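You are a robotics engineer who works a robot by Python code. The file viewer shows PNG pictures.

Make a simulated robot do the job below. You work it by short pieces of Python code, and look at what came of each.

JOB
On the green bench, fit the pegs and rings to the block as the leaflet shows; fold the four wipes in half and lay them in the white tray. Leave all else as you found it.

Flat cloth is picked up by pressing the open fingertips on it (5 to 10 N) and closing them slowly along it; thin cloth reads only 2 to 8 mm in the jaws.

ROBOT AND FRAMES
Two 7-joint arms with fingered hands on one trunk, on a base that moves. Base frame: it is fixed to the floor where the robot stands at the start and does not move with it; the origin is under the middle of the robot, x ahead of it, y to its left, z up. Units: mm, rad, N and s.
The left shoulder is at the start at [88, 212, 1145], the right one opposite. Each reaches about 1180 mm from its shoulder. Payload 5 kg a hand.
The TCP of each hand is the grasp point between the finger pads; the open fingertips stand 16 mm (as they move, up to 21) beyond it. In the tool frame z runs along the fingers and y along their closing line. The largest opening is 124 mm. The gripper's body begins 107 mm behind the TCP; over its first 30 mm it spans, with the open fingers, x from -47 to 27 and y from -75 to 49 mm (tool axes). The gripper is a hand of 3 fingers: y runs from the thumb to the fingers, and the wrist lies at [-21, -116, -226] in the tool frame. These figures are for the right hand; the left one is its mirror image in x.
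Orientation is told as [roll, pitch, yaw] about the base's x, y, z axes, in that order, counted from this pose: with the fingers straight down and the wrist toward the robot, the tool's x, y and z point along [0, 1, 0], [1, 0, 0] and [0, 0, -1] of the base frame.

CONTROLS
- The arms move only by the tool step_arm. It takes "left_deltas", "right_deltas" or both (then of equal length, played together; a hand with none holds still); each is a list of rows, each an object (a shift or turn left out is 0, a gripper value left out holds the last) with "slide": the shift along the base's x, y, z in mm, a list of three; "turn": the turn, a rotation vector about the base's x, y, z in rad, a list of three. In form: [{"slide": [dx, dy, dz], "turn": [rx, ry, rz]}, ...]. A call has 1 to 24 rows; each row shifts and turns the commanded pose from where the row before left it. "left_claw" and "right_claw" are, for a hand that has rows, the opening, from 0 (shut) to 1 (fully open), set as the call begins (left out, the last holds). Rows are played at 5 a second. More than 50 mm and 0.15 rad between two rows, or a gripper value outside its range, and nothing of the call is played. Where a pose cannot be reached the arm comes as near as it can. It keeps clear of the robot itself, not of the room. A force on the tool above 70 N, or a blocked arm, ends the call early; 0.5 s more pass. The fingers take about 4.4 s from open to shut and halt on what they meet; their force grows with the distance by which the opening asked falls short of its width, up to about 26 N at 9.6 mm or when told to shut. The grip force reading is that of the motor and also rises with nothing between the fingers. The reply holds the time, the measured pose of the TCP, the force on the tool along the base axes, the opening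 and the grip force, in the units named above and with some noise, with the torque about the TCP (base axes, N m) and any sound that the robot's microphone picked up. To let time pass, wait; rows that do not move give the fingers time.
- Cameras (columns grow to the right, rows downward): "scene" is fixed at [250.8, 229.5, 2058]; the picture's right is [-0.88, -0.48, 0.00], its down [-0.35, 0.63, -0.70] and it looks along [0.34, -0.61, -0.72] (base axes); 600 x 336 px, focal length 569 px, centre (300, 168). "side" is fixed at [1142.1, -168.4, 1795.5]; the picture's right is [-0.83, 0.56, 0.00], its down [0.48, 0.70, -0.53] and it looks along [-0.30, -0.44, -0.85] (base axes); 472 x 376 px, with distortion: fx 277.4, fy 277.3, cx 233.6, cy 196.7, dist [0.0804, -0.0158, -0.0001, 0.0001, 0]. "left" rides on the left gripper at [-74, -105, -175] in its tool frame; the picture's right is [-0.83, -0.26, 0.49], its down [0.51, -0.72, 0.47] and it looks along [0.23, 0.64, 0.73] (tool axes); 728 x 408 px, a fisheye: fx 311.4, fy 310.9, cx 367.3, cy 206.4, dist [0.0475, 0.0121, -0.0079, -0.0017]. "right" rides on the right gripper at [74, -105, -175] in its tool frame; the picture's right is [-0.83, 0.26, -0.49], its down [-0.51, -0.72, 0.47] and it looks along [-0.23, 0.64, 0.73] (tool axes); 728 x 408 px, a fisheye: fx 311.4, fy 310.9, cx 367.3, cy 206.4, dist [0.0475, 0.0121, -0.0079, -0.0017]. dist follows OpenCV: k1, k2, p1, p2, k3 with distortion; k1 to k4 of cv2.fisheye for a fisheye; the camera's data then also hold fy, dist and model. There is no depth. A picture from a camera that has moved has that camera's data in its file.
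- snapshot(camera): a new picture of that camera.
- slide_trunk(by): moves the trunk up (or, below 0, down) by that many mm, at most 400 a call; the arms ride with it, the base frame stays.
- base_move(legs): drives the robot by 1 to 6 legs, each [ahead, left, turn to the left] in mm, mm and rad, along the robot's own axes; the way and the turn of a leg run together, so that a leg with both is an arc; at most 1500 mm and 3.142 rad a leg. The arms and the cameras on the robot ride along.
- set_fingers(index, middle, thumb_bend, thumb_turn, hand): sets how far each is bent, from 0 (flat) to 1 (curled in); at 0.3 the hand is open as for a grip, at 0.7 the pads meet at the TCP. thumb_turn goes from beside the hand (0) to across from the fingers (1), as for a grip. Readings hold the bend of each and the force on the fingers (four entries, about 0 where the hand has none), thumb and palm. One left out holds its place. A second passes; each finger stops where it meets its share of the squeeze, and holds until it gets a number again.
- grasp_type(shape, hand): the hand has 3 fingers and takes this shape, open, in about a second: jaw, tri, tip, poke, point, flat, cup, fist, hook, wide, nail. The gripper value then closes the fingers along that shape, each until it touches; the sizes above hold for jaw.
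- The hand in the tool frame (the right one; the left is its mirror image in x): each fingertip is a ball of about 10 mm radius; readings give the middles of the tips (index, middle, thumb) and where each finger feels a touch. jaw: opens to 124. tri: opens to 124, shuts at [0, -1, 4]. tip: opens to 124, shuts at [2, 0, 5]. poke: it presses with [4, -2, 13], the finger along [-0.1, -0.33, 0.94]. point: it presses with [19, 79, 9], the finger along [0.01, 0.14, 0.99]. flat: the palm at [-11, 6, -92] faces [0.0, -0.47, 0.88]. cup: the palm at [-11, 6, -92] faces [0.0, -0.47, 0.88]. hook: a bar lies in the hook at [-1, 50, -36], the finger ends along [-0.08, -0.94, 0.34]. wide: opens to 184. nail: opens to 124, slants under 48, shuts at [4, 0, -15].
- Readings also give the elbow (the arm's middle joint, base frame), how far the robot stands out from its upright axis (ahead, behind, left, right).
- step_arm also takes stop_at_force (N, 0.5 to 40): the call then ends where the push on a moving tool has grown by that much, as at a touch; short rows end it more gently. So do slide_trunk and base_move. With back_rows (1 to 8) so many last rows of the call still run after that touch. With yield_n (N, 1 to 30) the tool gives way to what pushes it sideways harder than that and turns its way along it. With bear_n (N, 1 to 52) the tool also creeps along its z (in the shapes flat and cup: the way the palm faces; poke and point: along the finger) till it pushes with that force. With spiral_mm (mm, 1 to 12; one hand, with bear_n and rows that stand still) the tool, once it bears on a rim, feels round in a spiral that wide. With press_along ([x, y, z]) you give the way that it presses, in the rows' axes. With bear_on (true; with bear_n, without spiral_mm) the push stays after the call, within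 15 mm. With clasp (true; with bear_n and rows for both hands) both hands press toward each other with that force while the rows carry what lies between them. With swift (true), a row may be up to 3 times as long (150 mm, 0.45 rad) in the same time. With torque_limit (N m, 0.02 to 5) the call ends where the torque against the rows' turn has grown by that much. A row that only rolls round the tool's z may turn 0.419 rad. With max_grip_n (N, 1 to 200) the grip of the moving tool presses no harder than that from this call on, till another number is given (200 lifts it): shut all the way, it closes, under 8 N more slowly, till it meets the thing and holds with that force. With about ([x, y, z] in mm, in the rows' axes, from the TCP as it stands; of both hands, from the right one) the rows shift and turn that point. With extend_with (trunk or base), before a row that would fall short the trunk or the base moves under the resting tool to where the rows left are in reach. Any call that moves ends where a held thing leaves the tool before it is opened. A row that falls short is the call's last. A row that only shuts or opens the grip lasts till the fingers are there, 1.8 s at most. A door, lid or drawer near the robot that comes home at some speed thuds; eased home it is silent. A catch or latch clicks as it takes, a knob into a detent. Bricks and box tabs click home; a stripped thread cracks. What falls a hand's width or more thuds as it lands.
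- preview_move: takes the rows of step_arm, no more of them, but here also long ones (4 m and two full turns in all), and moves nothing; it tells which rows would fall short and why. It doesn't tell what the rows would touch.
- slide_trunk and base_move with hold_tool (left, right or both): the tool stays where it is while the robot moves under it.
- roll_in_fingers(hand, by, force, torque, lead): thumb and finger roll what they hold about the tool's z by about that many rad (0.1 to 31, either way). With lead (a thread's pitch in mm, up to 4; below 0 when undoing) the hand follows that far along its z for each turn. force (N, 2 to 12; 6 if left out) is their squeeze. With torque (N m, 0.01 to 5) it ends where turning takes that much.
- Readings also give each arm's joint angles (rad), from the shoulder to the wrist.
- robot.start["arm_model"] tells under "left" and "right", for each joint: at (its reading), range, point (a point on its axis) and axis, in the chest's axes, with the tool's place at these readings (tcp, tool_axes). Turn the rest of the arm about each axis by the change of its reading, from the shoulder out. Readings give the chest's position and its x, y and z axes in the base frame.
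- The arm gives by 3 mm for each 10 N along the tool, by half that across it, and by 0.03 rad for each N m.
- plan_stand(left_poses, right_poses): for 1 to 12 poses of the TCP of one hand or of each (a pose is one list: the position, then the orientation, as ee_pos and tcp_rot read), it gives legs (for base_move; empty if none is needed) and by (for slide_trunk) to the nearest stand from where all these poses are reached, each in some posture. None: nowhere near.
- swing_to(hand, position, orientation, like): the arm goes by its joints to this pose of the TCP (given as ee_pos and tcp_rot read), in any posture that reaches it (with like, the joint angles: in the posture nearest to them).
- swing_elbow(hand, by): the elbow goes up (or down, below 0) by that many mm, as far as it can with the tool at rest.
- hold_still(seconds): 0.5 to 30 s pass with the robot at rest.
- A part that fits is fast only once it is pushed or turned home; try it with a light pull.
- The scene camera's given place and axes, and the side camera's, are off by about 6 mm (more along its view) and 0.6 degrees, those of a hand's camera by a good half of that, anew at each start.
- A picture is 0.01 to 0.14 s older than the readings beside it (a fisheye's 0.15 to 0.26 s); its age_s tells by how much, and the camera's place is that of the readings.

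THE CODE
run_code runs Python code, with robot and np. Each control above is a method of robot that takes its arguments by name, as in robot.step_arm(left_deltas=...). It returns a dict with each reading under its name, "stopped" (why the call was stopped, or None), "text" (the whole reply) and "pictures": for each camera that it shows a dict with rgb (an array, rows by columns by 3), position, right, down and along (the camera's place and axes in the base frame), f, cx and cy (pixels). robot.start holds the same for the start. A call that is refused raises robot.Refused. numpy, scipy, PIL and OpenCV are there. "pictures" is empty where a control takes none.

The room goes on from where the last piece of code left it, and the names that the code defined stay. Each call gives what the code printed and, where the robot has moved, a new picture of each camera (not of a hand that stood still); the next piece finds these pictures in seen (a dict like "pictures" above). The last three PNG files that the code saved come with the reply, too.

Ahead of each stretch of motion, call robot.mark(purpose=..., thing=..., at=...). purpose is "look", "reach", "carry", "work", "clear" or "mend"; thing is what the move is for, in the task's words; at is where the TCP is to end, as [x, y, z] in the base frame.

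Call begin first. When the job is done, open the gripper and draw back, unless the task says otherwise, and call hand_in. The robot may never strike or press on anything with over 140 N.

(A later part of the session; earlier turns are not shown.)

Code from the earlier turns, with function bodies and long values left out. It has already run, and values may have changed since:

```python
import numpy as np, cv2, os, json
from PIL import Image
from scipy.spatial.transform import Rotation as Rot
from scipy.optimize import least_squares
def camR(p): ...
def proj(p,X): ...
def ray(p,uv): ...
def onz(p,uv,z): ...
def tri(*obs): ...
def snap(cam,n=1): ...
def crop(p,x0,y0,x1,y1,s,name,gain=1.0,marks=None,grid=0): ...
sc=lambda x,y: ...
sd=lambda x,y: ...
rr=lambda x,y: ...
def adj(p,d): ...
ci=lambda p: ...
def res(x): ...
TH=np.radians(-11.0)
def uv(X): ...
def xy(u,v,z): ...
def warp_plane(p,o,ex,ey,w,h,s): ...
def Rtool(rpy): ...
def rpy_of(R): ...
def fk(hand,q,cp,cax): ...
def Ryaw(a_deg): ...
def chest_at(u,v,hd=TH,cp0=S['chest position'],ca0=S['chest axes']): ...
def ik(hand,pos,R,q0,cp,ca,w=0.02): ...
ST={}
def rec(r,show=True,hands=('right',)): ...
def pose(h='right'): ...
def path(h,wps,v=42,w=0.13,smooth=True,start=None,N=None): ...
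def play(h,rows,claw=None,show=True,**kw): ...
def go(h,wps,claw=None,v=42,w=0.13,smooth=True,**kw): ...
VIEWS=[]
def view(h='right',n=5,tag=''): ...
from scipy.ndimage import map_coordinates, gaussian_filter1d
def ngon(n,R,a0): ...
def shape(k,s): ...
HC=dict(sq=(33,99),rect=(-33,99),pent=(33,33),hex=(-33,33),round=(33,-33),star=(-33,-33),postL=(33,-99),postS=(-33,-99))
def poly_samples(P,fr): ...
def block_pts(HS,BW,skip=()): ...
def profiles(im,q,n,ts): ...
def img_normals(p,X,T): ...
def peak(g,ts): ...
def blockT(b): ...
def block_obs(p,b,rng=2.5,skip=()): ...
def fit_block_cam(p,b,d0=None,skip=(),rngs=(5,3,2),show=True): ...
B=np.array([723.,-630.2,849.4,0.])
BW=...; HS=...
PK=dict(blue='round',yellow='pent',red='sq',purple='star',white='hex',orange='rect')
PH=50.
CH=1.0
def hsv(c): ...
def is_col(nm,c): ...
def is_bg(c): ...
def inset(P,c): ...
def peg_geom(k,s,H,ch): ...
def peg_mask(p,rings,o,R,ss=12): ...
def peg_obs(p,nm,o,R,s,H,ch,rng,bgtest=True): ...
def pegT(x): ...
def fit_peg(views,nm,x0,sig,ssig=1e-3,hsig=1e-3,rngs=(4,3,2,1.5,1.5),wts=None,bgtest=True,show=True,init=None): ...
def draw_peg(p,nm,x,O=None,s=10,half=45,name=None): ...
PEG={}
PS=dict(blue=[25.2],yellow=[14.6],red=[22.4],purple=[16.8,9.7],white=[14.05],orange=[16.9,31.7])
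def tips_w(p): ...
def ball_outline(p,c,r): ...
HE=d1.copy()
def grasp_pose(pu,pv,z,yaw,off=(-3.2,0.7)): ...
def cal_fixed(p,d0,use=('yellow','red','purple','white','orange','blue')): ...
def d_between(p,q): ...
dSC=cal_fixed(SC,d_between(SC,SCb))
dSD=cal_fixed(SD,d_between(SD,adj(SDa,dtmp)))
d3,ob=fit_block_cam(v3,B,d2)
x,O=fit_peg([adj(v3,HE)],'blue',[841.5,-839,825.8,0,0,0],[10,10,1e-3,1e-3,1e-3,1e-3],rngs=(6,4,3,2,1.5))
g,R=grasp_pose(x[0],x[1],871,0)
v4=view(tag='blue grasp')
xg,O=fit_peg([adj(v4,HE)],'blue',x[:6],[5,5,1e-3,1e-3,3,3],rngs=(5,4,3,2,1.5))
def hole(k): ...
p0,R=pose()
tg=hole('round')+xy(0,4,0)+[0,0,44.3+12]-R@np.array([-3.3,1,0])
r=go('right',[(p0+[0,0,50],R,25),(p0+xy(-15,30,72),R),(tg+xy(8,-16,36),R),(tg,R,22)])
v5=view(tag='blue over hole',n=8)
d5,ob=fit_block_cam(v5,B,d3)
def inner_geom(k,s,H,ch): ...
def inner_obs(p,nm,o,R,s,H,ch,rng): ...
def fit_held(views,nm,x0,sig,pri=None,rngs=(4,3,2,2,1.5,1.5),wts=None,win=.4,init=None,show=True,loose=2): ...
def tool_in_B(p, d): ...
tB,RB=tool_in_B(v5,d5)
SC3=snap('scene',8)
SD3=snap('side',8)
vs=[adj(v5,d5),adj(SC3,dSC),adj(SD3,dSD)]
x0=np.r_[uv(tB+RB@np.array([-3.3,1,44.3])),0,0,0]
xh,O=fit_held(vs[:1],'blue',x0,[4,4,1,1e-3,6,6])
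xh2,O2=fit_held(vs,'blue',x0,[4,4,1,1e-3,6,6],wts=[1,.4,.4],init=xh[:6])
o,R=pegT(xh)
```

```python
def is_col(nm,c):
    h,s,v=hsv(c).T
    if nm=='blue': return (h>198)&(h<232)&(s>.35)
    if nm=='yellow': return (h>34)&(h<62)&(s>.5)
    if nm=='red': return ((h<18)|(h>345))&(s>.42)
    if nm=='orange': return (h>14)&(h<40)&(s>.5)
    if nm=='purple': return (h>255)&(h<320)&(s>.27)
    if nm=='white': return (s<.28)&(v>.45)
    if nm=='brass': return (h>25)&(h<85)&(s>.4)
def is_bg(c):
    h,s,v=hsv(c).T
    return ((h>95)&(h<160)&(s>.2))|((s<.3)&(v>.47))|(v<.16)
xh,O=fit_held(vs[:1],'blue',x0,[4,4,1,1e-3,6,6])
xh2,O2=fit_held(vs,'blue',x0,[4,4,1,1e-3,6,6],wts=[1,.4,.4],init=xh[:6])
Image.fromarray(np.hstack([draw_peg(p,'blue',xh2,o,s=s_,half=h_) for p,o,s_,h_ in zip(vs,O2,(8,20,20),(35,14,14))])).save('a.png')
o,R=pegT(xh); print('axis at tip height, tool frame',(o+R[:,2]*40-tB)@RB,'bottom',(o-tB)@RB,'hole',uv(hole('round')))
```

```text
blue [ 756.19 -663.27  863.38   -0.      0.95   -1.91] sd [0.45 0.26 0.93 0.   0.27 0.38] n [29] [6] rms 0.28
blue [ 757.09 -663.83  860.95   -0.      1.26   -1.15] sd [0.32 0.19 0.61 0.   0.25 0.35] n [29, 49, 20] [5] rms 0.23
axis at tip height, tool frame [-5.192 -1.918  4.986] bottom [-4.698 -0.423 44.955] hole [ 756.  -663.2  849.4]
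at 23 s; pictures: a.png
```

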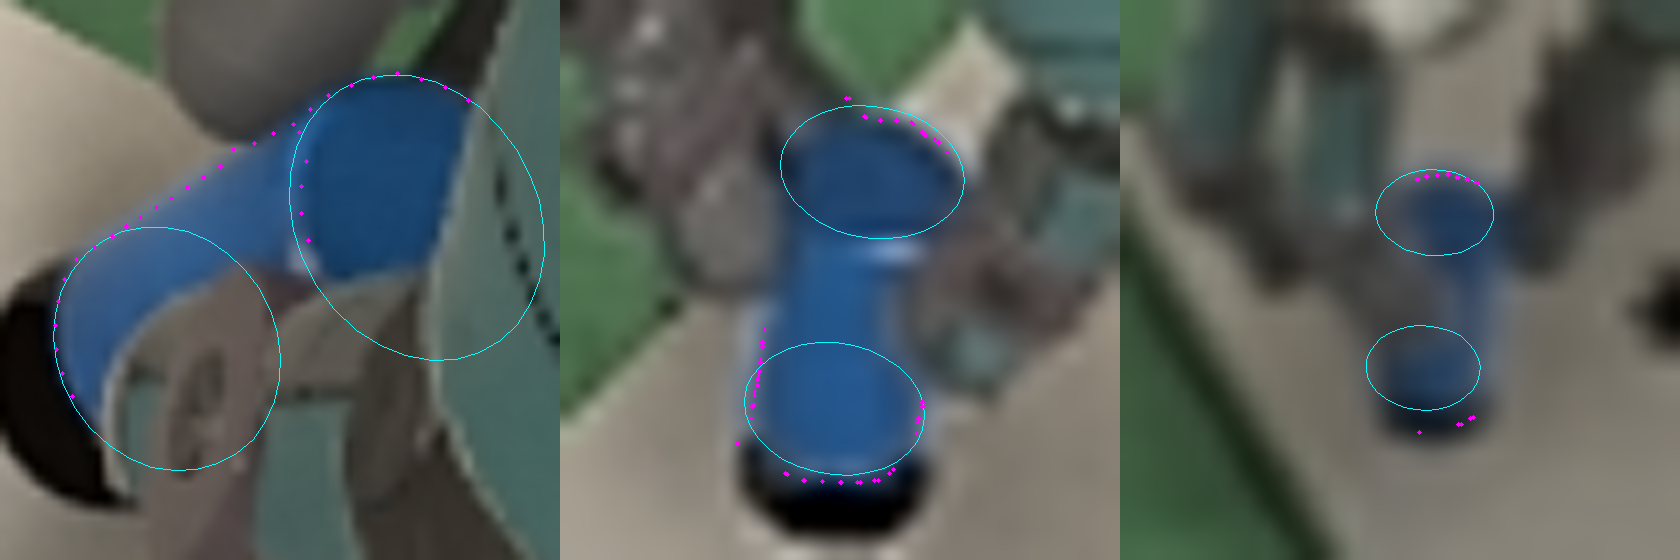

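```python
def corr_for(x,k,tB,yaw_t=None,dz=3):
    o,Rp=pegT(x); yt=x[3] if yaw_t is None else yaw_t
    _,Rt=pegT([0,0,0,yt,0,0]); M=Rt@Rp.T
    return hole(k)+[0,0,dz]+M@(tB-o)-tB,M
def insert(x,k,tB,yaw_t=None,depth=27,f=5):
    dp,M=corr_for(x,k,tB,yaw_t); p,R=pose()
    rows=path('right',[(p+dp,M@R,5)],w=.04,smooth=False)+[dict(slide=[0,0,-depth/6])]*6
    print('shift',uv(dp).round(2),'turn',np.degrees(Rot.from_matrix(M).as_rotvec()).round(2),len(rows))
    r=play('right',rows,stop_at_force=f)
    print('foot below rim',round(float((p+dp)[2]-3-r['right_ee_pos'][2]),1),r['right_finger forces'])
    return r
robot.mark(purpose='work',thing='blue peg',at=list(hole('round')+[0,0,26]))
r=insert(xh,'round',tB)
print(r['text'][-900:])
```

```text
shift [  1.31   0.82 -11.11] turn [-0.57  2.06 -0.  ] 9
t 24.3 stopped stopped in row 5 (right hand): the force on the tool changed by as much as was asked; the commanded pose now lies on the row's line, as far along as the tool got
  right uvz [ 756.2 -655.   894.1] rpy [-0.9  2.  -0.1] F [-0.1, -0.3, 0.5] w 15.9 g 15.5 elb [ 356. -958. 1296.]
STOPPED stopped in row 5 (right hand): the force on the tool changed by as much as was asked; the commanded pose now lies on the row's line, as far along as the tool got
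foot below rim -2.2 [7.9, 8.9, 0.0, 0.1, 13.2, 0.0]
4, 0.01]
right_width: 15.9
right_grip_force: 15.5
right_shape: jaw
right_bend: [0.7, 0.65, 0.63, 1.0]
right_finger forces: [7.9, 8.9, 0.0, 0.1, 13.2, 0.0]
right_fingertips: [[9.1, 12.1, 3.7], [-15.2, 16.6, 5.2], [-0.1, -20.9, 2.4]]
right_touch: [[2.8, 8.3, 4.5], [-12.4, 11.3, 4.6], [-2.2, -12.8, 2.3]]
right_joint angles: [-0.393, 2.215, 0.752, 1.976, 1.15, -0.843, 1.211]
right_elbow: [167.2, -1008.1, 1296.2]
right joints allow a turn about the tool's z of: [2.094, -3.665]
trunk travel left (down, up): [-337.0, 227.0]
robot x, y, heading: [-71.1, -369.0, -0.192]
stands out: [940.0, 290.0, 700.0, 680.0]
chest position: [-2.7, -384.7, 1155.8]
chest axes: [[0.8212, -0.1597, -0.5478], [0.1908, 0.9816, 0.0], [0.5377, -0.1045, 0.8366]]
stopped in row 5 (right hand): the force on the tool changed by as much as was asked; the commanded pose now lies on the row's line, as far along as the tool got
at 24 s; pictures: scene, right, side
```

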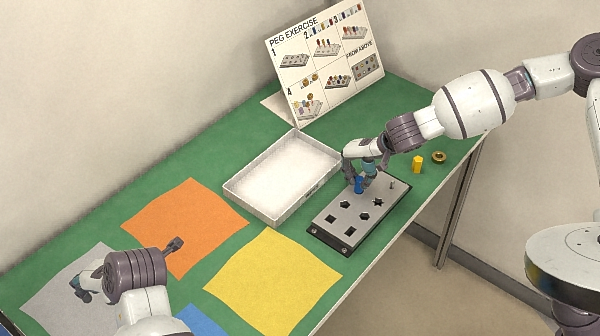

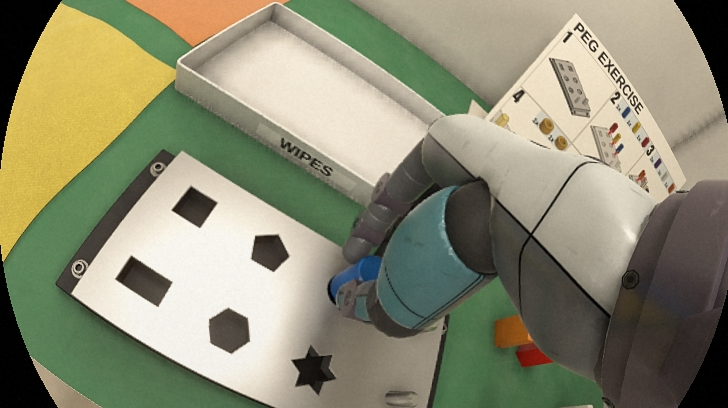

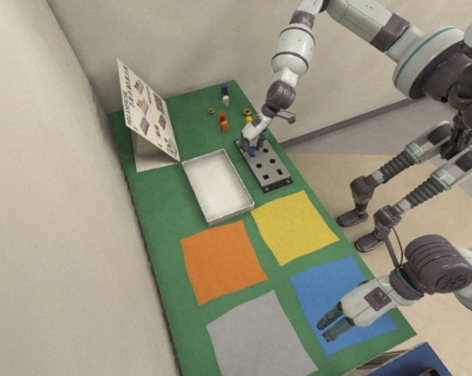

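```python
v6=view(tag='blue touch',n=8); d6,ob=fit_block_cam(v6,B,d5)
tB6,RB6=tool_in_B(v6,d6); print(uv(tB6))
o,R=pegT(xh); Rel=(RB.T@(o-tB),RB.T@R)
def x_from(Rel,tB,RB):
    o=tB+RB@Rel[0]; R=RB@Rel[1]; Rb=Rot.from_euler('z',-TH).as_matrix()@R
    a=Rot.from_matrix(Rb).as_euler('zyx',degrees=True)
    return np.r_[uv(o),a[0],a[2],a[1]]
xp=x_from(Rel,tB6,RB6); print(xp)
x6,O=fit_held([adj(v6,d6)],'blue',xp,[3,3,1.5,1e-3,4,4])
xq=xp.copy(); xq[2]=849.6
x6b,Ob=fit_held([adj(v6,d6)],'blue',xq,[3,3,.1,1e-3,4,4])
def draw_hole(im,p,k,x,s,half):
    o,R=pegT(x); c=proj(p,o+R[:,2]*25)[0].astype(int); x0,y0=max(c[0]-half,0),max(c[1]-half,0); ob,Rb=blockT(B); P=shape(k,HS[k])+HC[k]
    cv2.polylines(im,[np.round((proj(p,np.c_[P,0*P[:,0]]@Rb.T+ob)-[x0,y0]+.5)*s-.5).astype(np.int32)],True,(255,60,0),1); return im
im=draw_peg(adj(v6,d6),'blue',x6b,Ob[0],s=14,half=40); Image.fromarray(draw_hole(im,adj(v6,d6),'round',x6b,14,40)).save('a.png')
```

```text
blockfit n 163 rms px 0.2709306374722365 d [ 6.412 -0.006  5.055] [ 2.404 -0.369  0.697]
[ 758.354 -656.818  896.231]
[ 756.353 -662.321  851.411   -0.018   -0.322   -0.13 ]
blue [ 754.37 -660.46  851.8    -0.02    1.67    2.23] sd [0.52 0.35 1.25 0.   0.3  0.47] n [25] [5] rms 0.24
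blue [ 755.25 -661.05  849.6    -0.02    1.9     2.79] sd [0.2  0.11 0.1  0.   0.23 0.34] n [26] [5] rms 0.26
at 24 s; pictures: a.png
```

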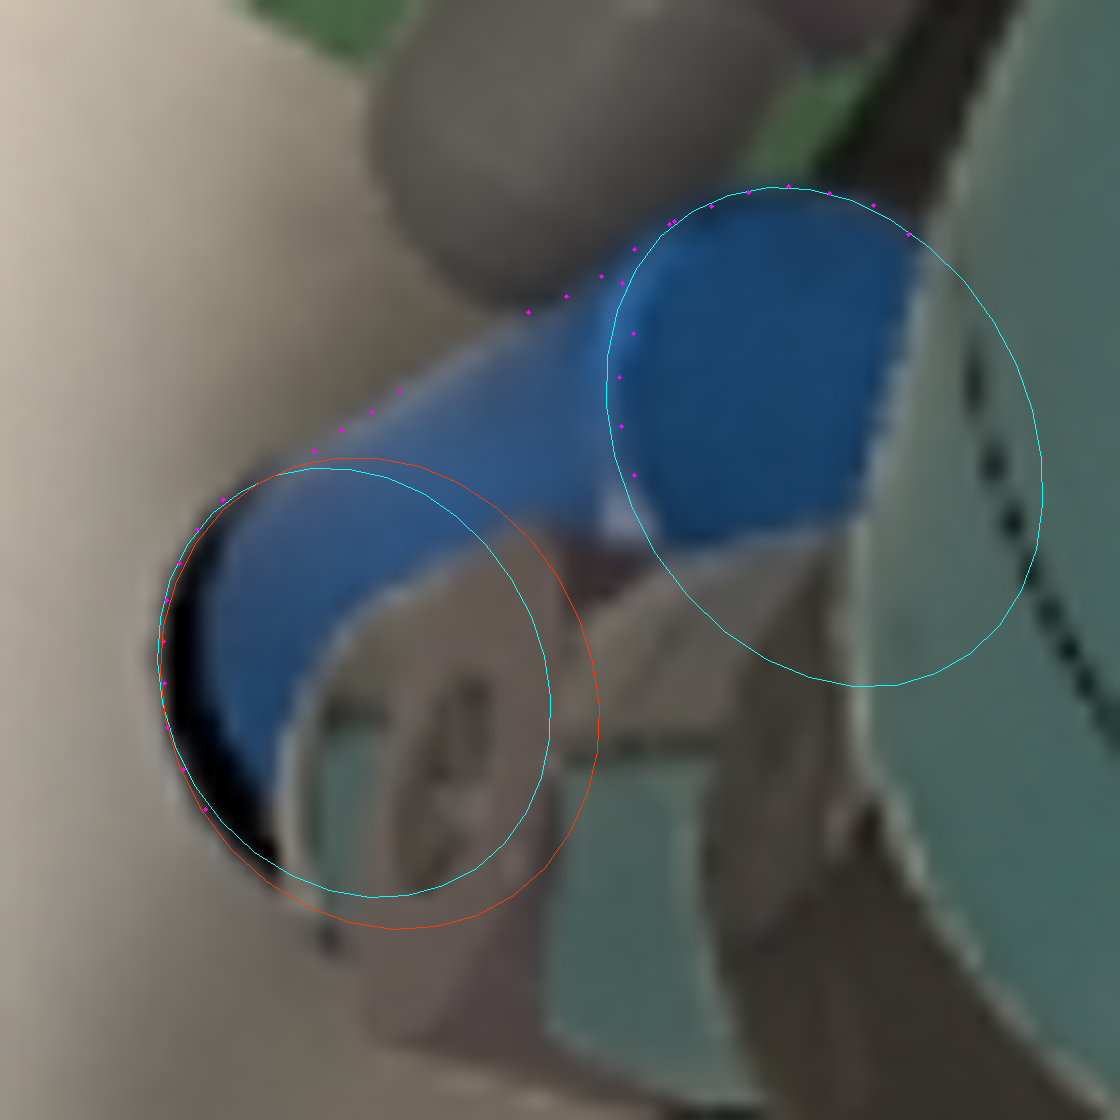

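```python
def edge_from_inside(p,nm,q,n,rng):
    ts=np.arange(-rng-1,rng+1.01,.25); pr=profiles(p['rgb'],q,n,ts); m=is_col(nm,pr.reshape(-1,3)).reshape(len(q),-1)
    if nm!='white':
        c0=pr[:,0]; ch=lambda c:c-c.mean(-1,keepdims=True); a=ch(c0); m&=(ch(pr)*a[:,None,:]).sum(-1)>.42*(a*a).sum(-1)[:,None]
    ok=m[:,0]&~m.all(1); t0=ts[np.argmin(m,1)]; q0=q+n*t0[:,None]
    t2=np.arange(-1.5,1.51,.25); pr=profiles(p['rgb'],q0,n,t2); dv=pr[:,-1]-pr[:,0]; dv/=np.linalg.norm(dv,axis=1)[:,None]+1e-9
    g=np.gradient(gaussian_filter1d((pr*dv[:,None,:]).sum(-1),1.5,axis=1),axis=1)*4; d,gm,k=peak(g,t2)
    return ok&k&(gm>7)&(np.abs(t0+d)<=rng),q0+n*d[:,None]
def peg_obs(p,nm,o,R,s,H,ch,rng,bgtest=True):
    X,T,rings=peg_geom(PK[nm],s,H,ch); ins=peg_mask(p,rings,o,R)
    q,n=img_normals(p,X@R.T+o,T@R.T); a,b=ins(q+.17*n),ins(q-.17*n); ok=a!=b; n=np.where(a[:,None],-n,n)
    k,qo=edge_from_inside(p,nm,q,n,rng); ok&=k
    if bgtest: ok&=is_bg(profiles(p['rgb'],qo,n,np.array([1.7]))[:,0])
    return ok,qo,n
x6,O=fit_held([adj(v6,d6)],'blue',xp,[3,3,1.5,1e-3,4,4])
x6b,Ob=fit_held([adj(v6,d6)],'blue',xq,[3,3,.1,1e-3,4,4])
im=draw_peg(adj(v6,d6),'blue',x6b,Ob[0],s=14,half=40); Image.fromarray(draw_hole(im,adj(v6,d6),'round',x6b,14,40)).save('a.png')
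o,R=pegT(x6b); print('axis at tip height, tool frame',(o+R[:,2]*42-tB6)@RB6,'bottom',(o-tB6)@RB6)
```

```text
blue [ 756.56 -663.5   850.38   -0.02   -1.22    0.79] sd [0.58 0.38 1.28 0.   0.29 0.47] n [30] [5] rms 0.41
blue [ 756.93 -663.71  849.6    -0.02   -1.11    0.9 ] sd [0.23 0.12 0.1  0.   0.24 0.35] n [30] [5] rms 0.41
axis at tip height, tool frame [-5.995 -0.595  4.781] bottom [-6.052  0.221 46.773]
at 24 s; pictures: a.png
```

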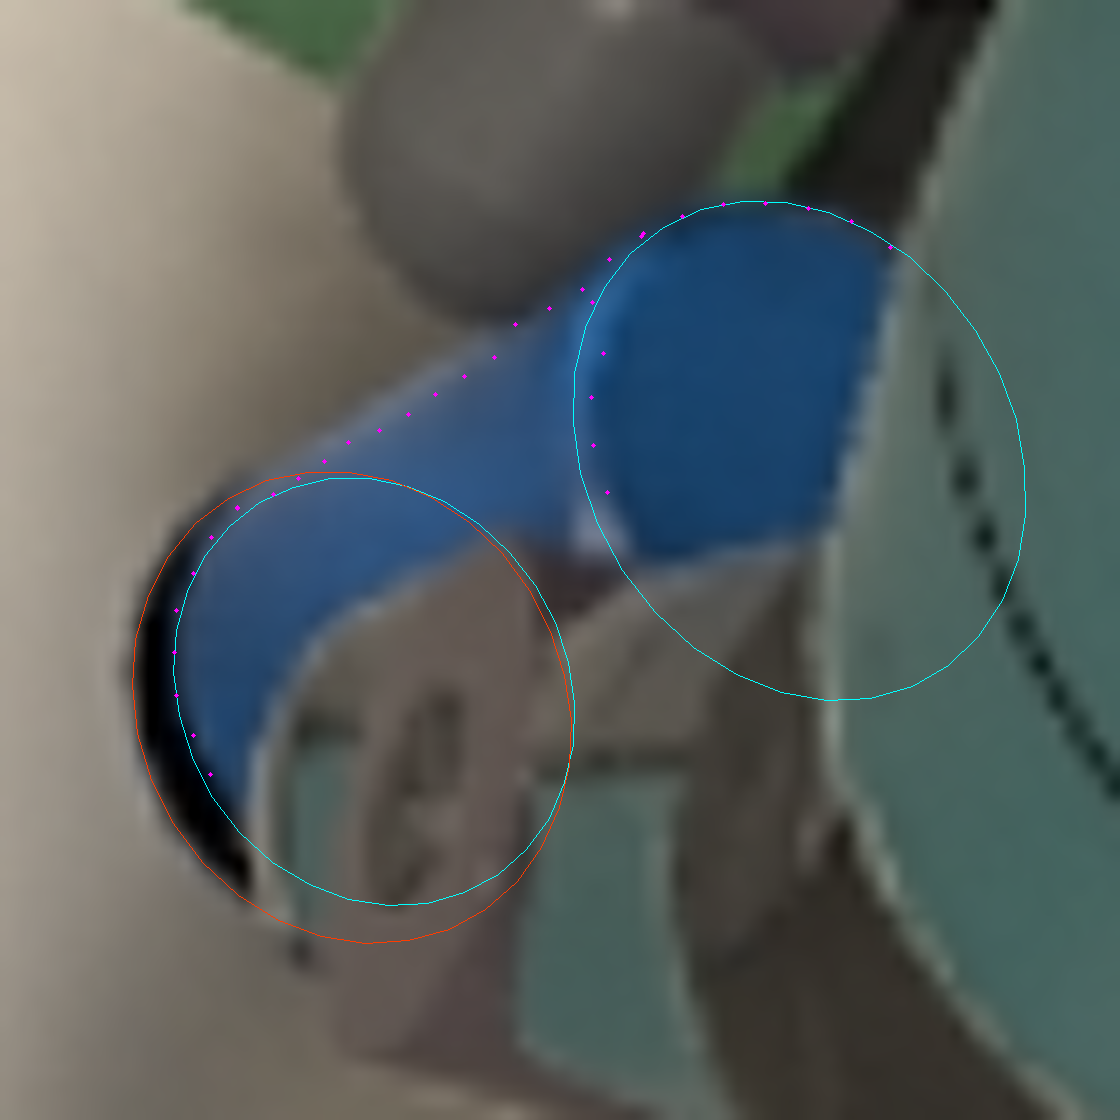

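```python
robot.mark(purpose='work',thing='blue peg',at=list(hole('round')+[0,0,26]))
z0=pose()[0][2]
r=play('right',[dict(slide=list(xy(-1.4,0.1,0.2)))]+[dict(slide=[0,0,-4.])]*6,stop_at_force=5)
print('down',z0-pose()[0][2],r['right_finger forces'],r['right_ft_torque'])
```

```text
t 26.3 stopped stopped in row 7 (right hand): the force on the tool changed by as much as was asked; the commanded pose now lies on the row's line, as far along as the tool got
  right uvz [ 755.  -654.9  876.7] rpy [-0.9  2.  -0. ] F [-0.3, 0.0, 0.9] w 15.3 g 16.3 elb [ 361. -957. 1289.]
STOPPED stopped in row 7 (right hand): the force on the tool changed by as much as was asked; the commanded pose now lies on the row's line, as far along as the tool got
down 17.399999999999977 [10.1, 9.4, 0.0, 0.0, 13.5, 0.1] [0.04, -0.02, 0.03]
at 26 s; pictures: scene, right, side
```

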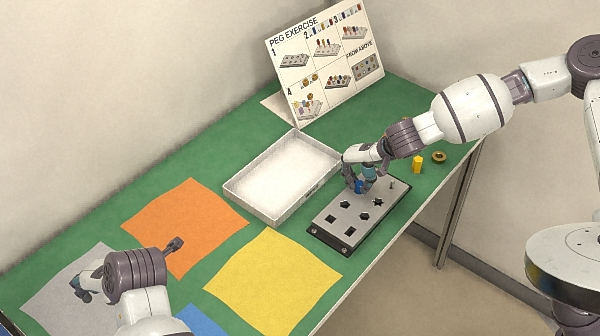

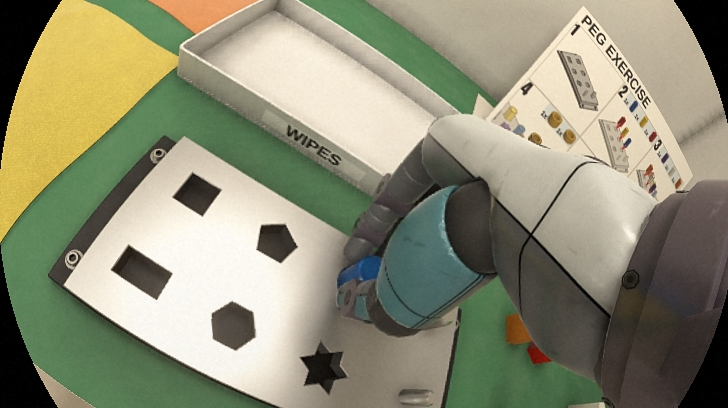

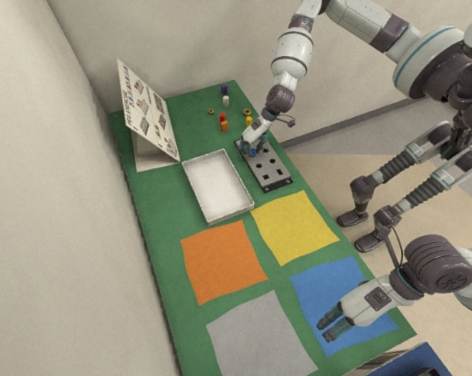

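```python
v7=view(tag='blue in',n=8); d7,ob=fit_block_cam(v7,B,d6); p=adj(v7,d7); ob_,Rb=blockT(B)
mk=[]
for k in ('sq','rect','pent'):
    P=shape(k,HS[k])+HC[k]; x,_=poly_samples(P,np.linspace(0,1,8,endpoint=False)); mk+=list(proj(p,np.c_[x,0*x[:,0]-18]@Rb.T+ob_))
crop(v7,100,160,310,310,7,'a.png',gain=2.5,marks=mk)
```

```text
blockfit n 155 rms px 0.30586521257706545 d [ 6.69  -0.017  5.054] [ 3.985  0.771 -0.183]
at 26 s; pictures: a.png
```

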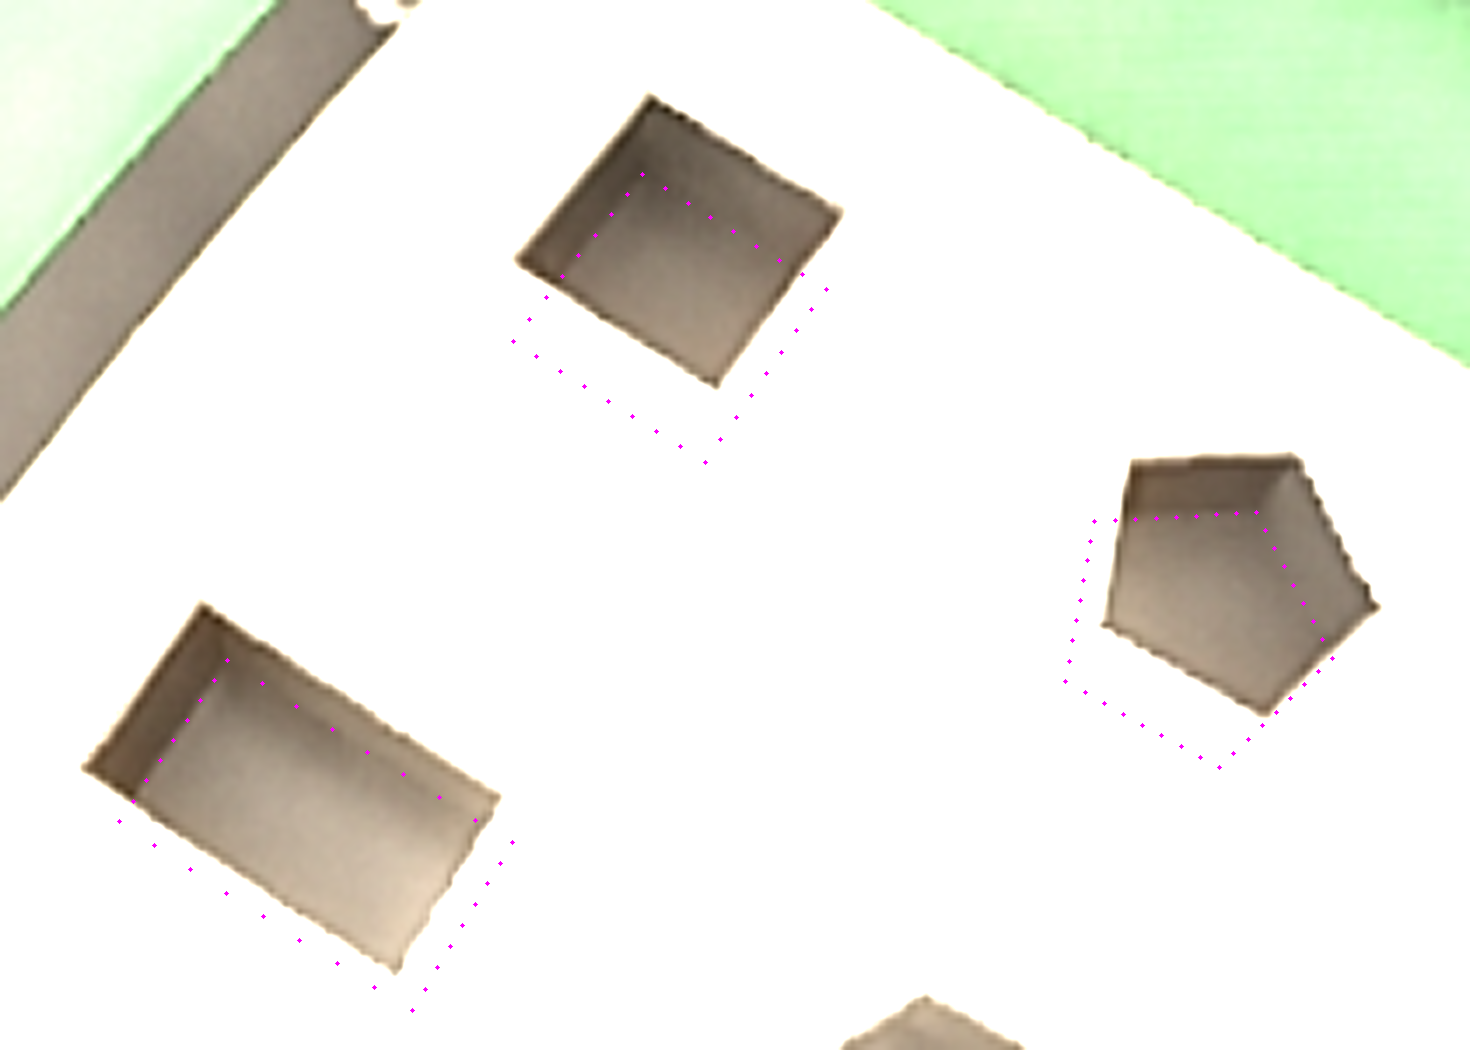

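```python
ZT=823.5  # bench height in the right arm's told frame
OFF=(-4.3,-0.3)
def hover_measure(nm,x0,n=6):
    v=view(tag='over '+nm,n=n); p=adj(v,HE); x0=np.array(x0[:6],float); x0[2]=ZT
    x,O=fit_held([p],nm,x0,[10,10,1e-3,8 if nm!='blue' else 1e-3,1e-3,1e-3],rngs=(8,6,4,3,2,1.5,1.5),loose=0)
    x_,_=fit_held([p],nm,x[:6],[10,10,4,8 if nm!='blue' else 1e-3,1e-3,1e-3],rngs=(2,1.5),loose=0)
    draw_peg(p,nm,x,O[0],name='a.png',half=50,s=9); return x,v
def release_and_hover(nm,yaw,prev,claw=0.42,zh=903,dv=(0,3),mid=None):
    p0,R0_=pose()
    robot.mark(purpose='clear',thing=prev,at=list(p0+[0,0,35]))
    r=play('right',[{}]*3+path('right',[(p0+[0,0,34],R0_)],v=17,smooth=False),claw=claw,show=False)
    g,R=grasp_pose(PEG[nm][0]+dv[0],PEG[nm][1]+dv[1],zh,yaw,OFF)
    robot.mark(purpose='reach',thing=nm+' peg',at=list(g-[0,0,33]))
    p1,_=pose(); a=p1+(g-p1)*.15; a[2]=928; b=p1+(g-p1)*.88; b[2]=925
    from scipy.spatial.transform import Slerp
    sl=Slerp([0,1],Rot.from_matrix([R0_,R]))
    return go('right',[(a,sl(.12).as_matrix()),(b,sl(.95).as_matrix()),(g,R,25)],claw=0.47)
r=release_and_hover('yellow',19.6,'blue peg')
x,v8=hover_measure('yellow',PEG['yellow']+np.r_[0,2,np.zeros(len(PEG['yellow'])-2)])
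```

```text
t 31.2 stopped None
  right uvz [ 680.5 -850.3  903.1] rpy [ 0.1  0.  19.8] F [0.0, 0.0, -0.4] w 57.0 g 0.0 elb [  168. -1062.  1189.]
yellow [ 679.98 -857.46  823.5    19.7    -0.     -0.  ] sd [0.08 0.07 0.   0.66 0.   0.  ] n [32] [16] rms 0.2
yellow [ 679.84 -857.44  823.74   19.55   -0.     -0.  ] sd [0.4  0.1  0.77 0.69 0.   0.  ] n [31] [16] rms 0.2
at 31 s; pictures: scene, right, side, a.png
```

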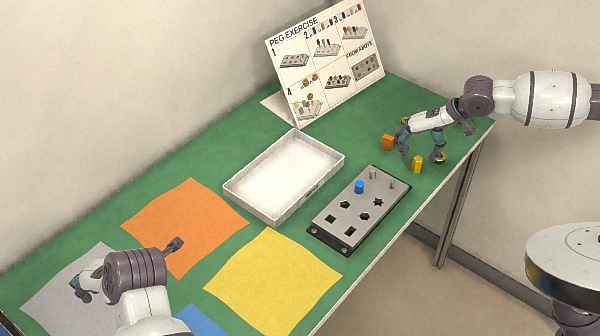

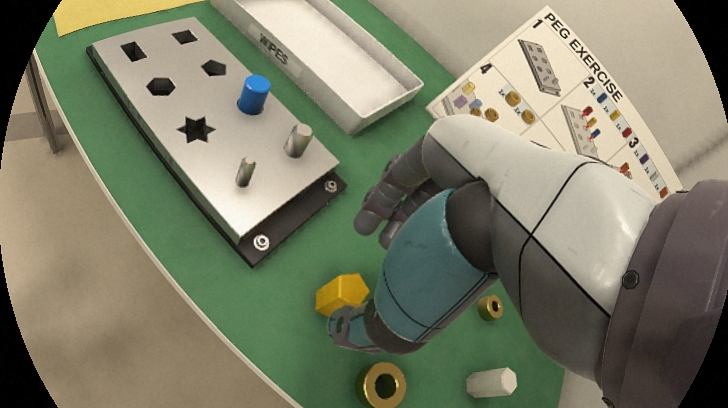

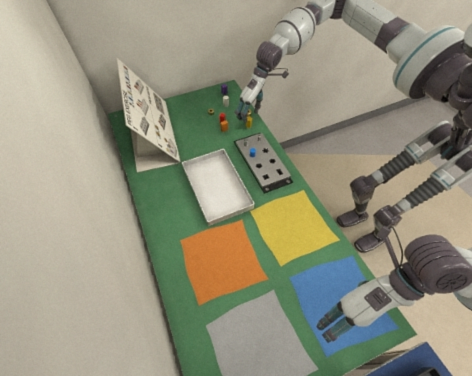

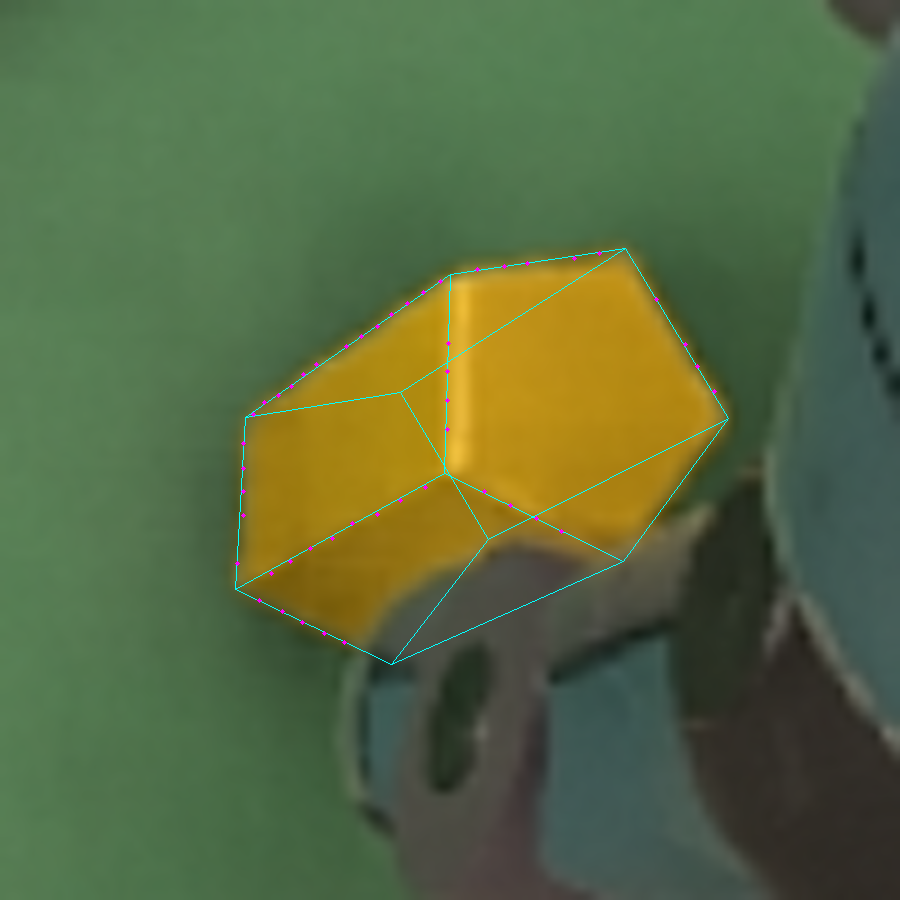

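```python
G={}
def grasp(nm,x,yaw,z=869,off=OFF,n=18):
    g,R=grasp_pose(x[0],x[1],z,yaw,off)
    robot.mark(purpose='reach',thing=nm+' peg',at=list(g))
    r=go('right',[(g+[0,0,16],R),(g,R)],v=16,stop_at_force=5,smooth=False)
    if r['stopped']: return None
    r=play('right',[{}]*2,claw=0.0,max_grip_n=n)
    print(r['right_fingertips'],r['right_touch'],r['right_finger forces'])
    p,R=pose(); o,Rp=pegT(x); G[nm]=(R.T@(o-p),R.T@Rp)
    v=view(tag=nm+' grasp'); xg,O=fit_held([adj(v,HE)],nm,x[:6],[3,3,.5,5,4,4]); draw_peg(adj(v,HE),nm,xg,O[0],name='b.png',half=45,s=10)
    o,Rp=pegT(xg); G[nm]=(R.T@(o-p),R.T@Rp); print('in hand',G[nm][0])
    return r
def carry(nm,k,yaw_t,zc=940,dz=10,toff=(-2,2.5,-2.2)):
    p0,R0_=pose(); o,Rp=G[nm]
    _,Rt=pegT([0,0,0,yaw_t,0,0]); R=Rt@Rp.T      # tool orientation that sets the peg upright at yaw_t
    tg=hole(k)+xy(*toff)+[0,0,dz]-R@o
    robot.mark(purpose='carry',thing=nm+' peg',at=list(tg-[0,0,dz+18]))
    from scipy.spatial.transform import Slerp
    sl=Slerp([0,1],Rot.from_matrix([R0_,R])); a=p0+(tg-p0)*.06; a[2]=zc; b=p0+(tg-p0)*.94; b[2]=zc
    r=go('right',[(np.r_[p0[:2],zc-12],R0_,28),(a,sl(.04).as_matrix()),(b,sl(.97).as_matrix()),(np.r_[tg[:2],zc-12],R),(tg,R,20)])
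    print(r['right_fingertips'],r['right_finger forces'])
    return r
def measure_held(nm,k,skip=(),n=8,zs=.6):
    global dlast
    v=view(tag=nm+' over hole',n=n); d,ob=fit_block_cam(v,B,dlast,skip=skip); dlast=d; tB,RB=tool_in_B(v,d); p=adj(v,d)
    print('tool in B - told',uv(tB-v['tcp']))
    xp=x_from(G[nm],tB,RB); print('expected',xp)
    x,O=fit_held([p],nm,xp,[3,3,zs,5,4,4]); o,R=pegT(x); print('in hand',(o-tB)@RB,'off hole',uv(o-hole(k)))
    im=draw_peg(p,nm,x,O[0],s=12,half=45); Image.fromarray(draw_hole(im,p,k,x,12,45)).save('a.png')
    return x,tB,RB
dlast=d5
if grasp('yellow',x,x[3]) is not None and ST['right_width']>8:
    r=carry('yellow','pent',0)
    xh,tB,RB=measure_held('yellow','pent',skip=('round',))
```

```text
t 33.1 stopped None
  right uvz [ 678.7 -853.5  869.1] rpy [ 0.1  0.1 19.7] F [-0.4, -0.1, 0.0] w 57.0 g 0.0 elb [  170. -1061.  1186.]
t 36.0 stopped None
  right uvz [ 678.7 -853.5  869.4] rpy [ 0.1  0.1 19.7] F [0.0, 0.1, -0.3] w 16.2 g 12.8 elb [  170. -1061.  1186.]
[[9.7, 13.2, 5.2], [-14.4, 17.0, 4.2], [0.7, -20.2, 2.6]] [[5.3, 6.9, 5.2], [-10.6, 10.8, 4.9], [0.0, -12.0, 3.0]] [5.8, 4.4, 0.0, 0.0, 10.8, 0.1]
yellow [ 679.16 -856.23  823.57   17.7     2.5     1.3 ] sd [0.3  0.13 0.48 0.87 0.24 0.39] n [30] [6] rms 0.29
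in hand [-2.831 -0.422 45.821]
t 38.8 stopped None
  right uvz [ 753.7 -589.7  902.5] rpy [-3.1 -0.3  2. ] F [-0.1, -0.1, -0.4] w 15.6 g 12.7 elb [ 391. -920. 1315.]
[[9.7, 13.2, 5.2], [-14.4, 17.0, 4.2], [0.7, -20.2, 2.6]] [6.2, 4.6, 0.0, 0.1, 10.6, 0.1]
blockfit n 122 rms px 0.37815792982333296 d [10.352 -5.64   4.9  ] [16.424 10.985  5.634]
tool in B - told [ 4.053 -1.334  5.038]
expected [ 756.872 -596.422  861.95     0.071   -0.49     1.039]
yellow [ 756.48 -596.64  862.17    0.66   -1.93    1.15] sd [0.3  0.2  0.57 0.91 0.3  0.38] n [29] [4] rms 0.27
in hand [-3.043 -0.821 45.618] off hole [ 0.482  0.562 12.77 ]
at 39 s; pictures: scene, right, side, b.png, a.png
```

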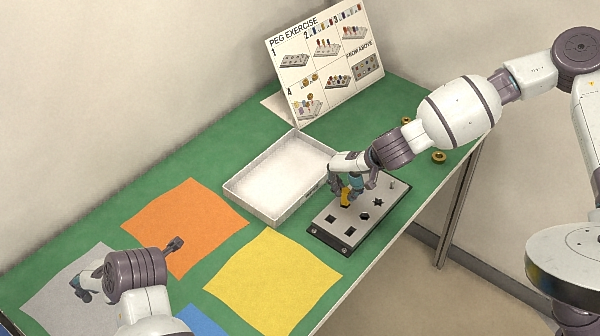

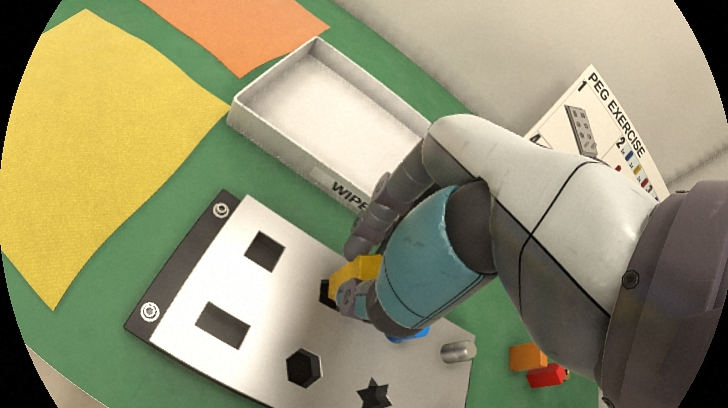

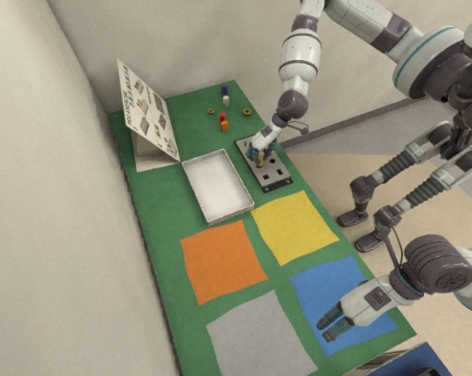

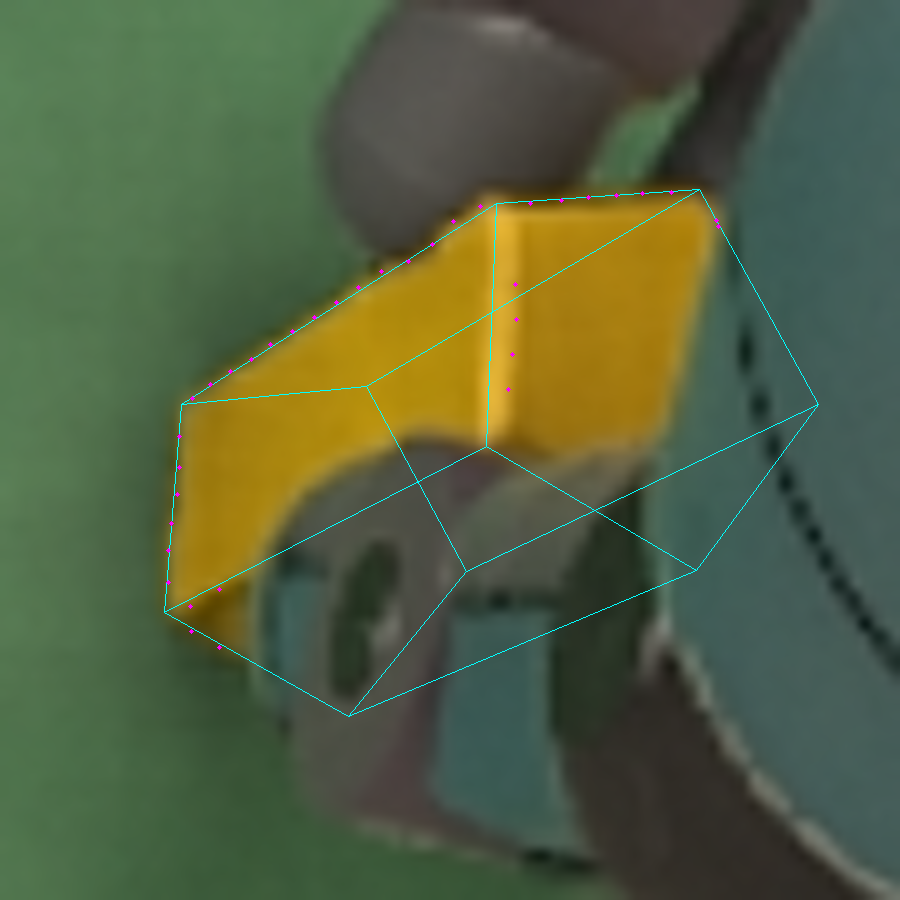

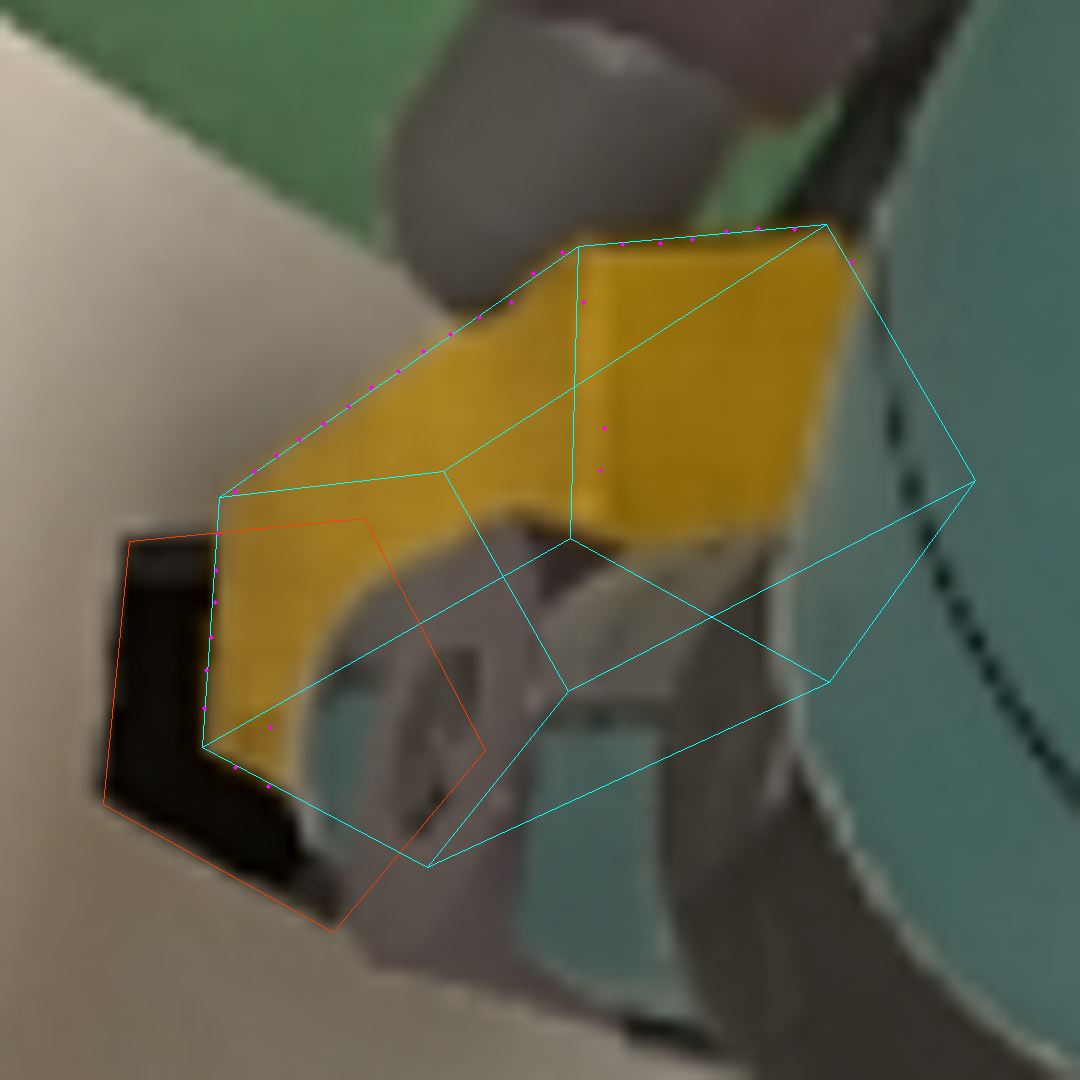

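```python
vl=[p for p in VIEWS if p['tag'] not in('stand',)]
obsl=[]
for p in vl:
    sk=('round',) if p['tag'] not in('way1','over blue','over blue2','blue grasp') else ()
    if 'yellow over' in p['tag']: sk=('round','pent')
    d,ob=fit_block_cam(p,B,HE+np.r_[2,-1,0,0,0,0],skip=(),rngs=(6,4,3,2,2),show=False)
    ok,qo,n,L=ob; ok=ok&~np.isin(L,sk); obsl.append((d,ok,qo,n,L))
keys=list(HS); nk=sum(len(HS[k]) for k in keys)
def unp(x):
    i=0;hs={}
    for k in keys: hs[k]=list(x[i:i+len(HS[k])]); i+=len(HS[k])
    return hs,list(x[i:i+2]),x[i+2:i+4],x[i+4:i+6],x[i+6:].reshape(-1,6)
def f(x,split=False):
    hs,bw,bias,oc,D=unp(x); X,T,L=block_pts(hs,bw); X[L=='out',:2]+=oc; o,R=blockT(B); Xw=X@R.T+o; r=[]
    for p,d,(d0,ok,qo,n,L) in zip(vl,D,obsl):
        r.append((((proj(adj(p,d),Xw[ok])-qo[ok])*n[ok]).sum(1)-np.where(L[ok]=='out',bias[1],bias[0]))/.2)
    if split: return r
    m=D.mean(0)
    return np.concatenate(r+[((D-m)/np.array([3,3,3,.004,.004,.004])).ravel(),m/np.array([6,6,6,.008,.008,.008])])
x0=np.r_[np.concatenate([HS[k] for k in keys]),BW,0,0,0,0,np.concatenate([o[0] for o in obsl])]
s=least_squares(f,x0,loss='cauchy',x_scale='jac',max_nfev=40)
hs,bw,bias,oc,D=unp(s.x); print({k:np.round(v,2) for k,v in hs.items()},np.round(bw,2),bias,oc)
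for p,d,r_,o in zip(vl,D,f(s.x,True),obsl): print(p['tag'],d[:3].round(2),(d[3:]*1000).round(1),len(r_),round(np.median(np.abs(r_))*.2*1.48,3),'tool B-told',uv(tool_in_B(p,d)[0]-p['tcp']).round(2))
p=vl[-1]; d,ok,qo,n,L=obsl[-1]; r_=f(s.x,True)[-1]*.2
for k in set(L): print(k,r_[L[ok]==k].round(2))
```

```text
{'sq': array([25.9]), 'rect': array([20.02, 34.99]), 'pent': array([16.67]), 'hex': array([15.91]), 'round': array([29.]), 'star': array([19.54, 11.65])} [135.12 275.47] [0.532 0.24 ] [-0.008 -0.9  ]
way1 [3.92 1.48 4.42] [ 2.5  0.6 -0. ] 246 0.159 tool B-told [-0.11 -0.14  0.59]
over blue [7.18 2.2  4.99] [ 3.4 -3.   2.2] 73 0.131 tool B-told [ 0.67 -4.14  1.8 ]
over blue2 [7.28 3.21 4.75] [ 4.2 -2.1  0.8] 76 0.134 tool B-told [-0.43 -4.55  1.37]
blue grasp [6.52 2.82 4.8 ] [ 4.9 -2.   1.3] 61 0.146 tool B-told [-0.44 -3.81  1.08]
blue over hole [ 7.68 -0.82  5.11] [4.9 1.7 2.7] 181 0.13 tool B-told [ 2.54 -2.43  2.79]
blue touch [ 7.   -0.86  4.93] [5.2 2.4 1.9] 176 0.129 tool B-told [ 2.25 -1.62  2.47]
blue in [ 6.89 -0.44  4.73] [4.8 2.  1.3] 175 0.151 tool B-told [ 1.86 -1.71  2.43]
over yellow [ 4.02 -0.2   3.82] [ 4.3 -7.1 -8.2] 224 0.145 tool B-told [ 0.87 -0.16  2.37]
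yellow grasp [4.05 1.45 3.88] [-0.5 -2.7 -2. ] 204 0.186 tool B-told [ 0.38 -0.21  1.56]
yellow over hole [ 8.06 -2.56  4.26] [6.2 0.2 3.4] 122 0.118 tool B-told [ 3.22 -1.7   4.64]
hex [0.25 0.4  0.98 0.29 0.92 0.18 0.69 0.01 0.15 0.27]
round []
pent []
star [-0.01 -0.23  0.    0.19 -0.05  0.19  0.17  0.15 -0.05  0.21  0.52  0.37  0.09  0.13  0.05 -0.26  0.01  0.3   0.52  0.18  0.15]
sq [-0.05  0.15 -0.07 -0.28  0.01  0.03  0.02 -0.19 -0.09 -0.09  0.12 -0.   -0.16  0.04  0.08 -0.29  0.   -0.12  0.03 -0.06]
out [-0.13 -0.12  0.28  0.    0.01 -0.04  0.08 -0.06  0.01 -0.08 -0.04  0.1   0.02  0.02 -0.1   0.06  0.02 -0.12 -0.03  0.31 -0.02  0.12  0.07 -0.01  0.05 -0.08
  0.06  0.09  0.11  0.34  0.08  0.08  0.   -0.17  0.03 -0.23 -0.08 -0.04 -0.31  0.07 -0.09  0.29  0.06 -0.03 -0.02 -0.04 -0.12  0.03 -0.02 -0.07  1.06 -0.08
 -0.03  0.11 -0.2 ]
rect [ 0.35  0.06  0.01  0.28 -0.1   0.01 -0.1   0.05  0.06 -0.03 -0.09 -0.08  0.13  0.03  0.02  0.08]
at 39 s; pictures: none, as the robot has not moved
```

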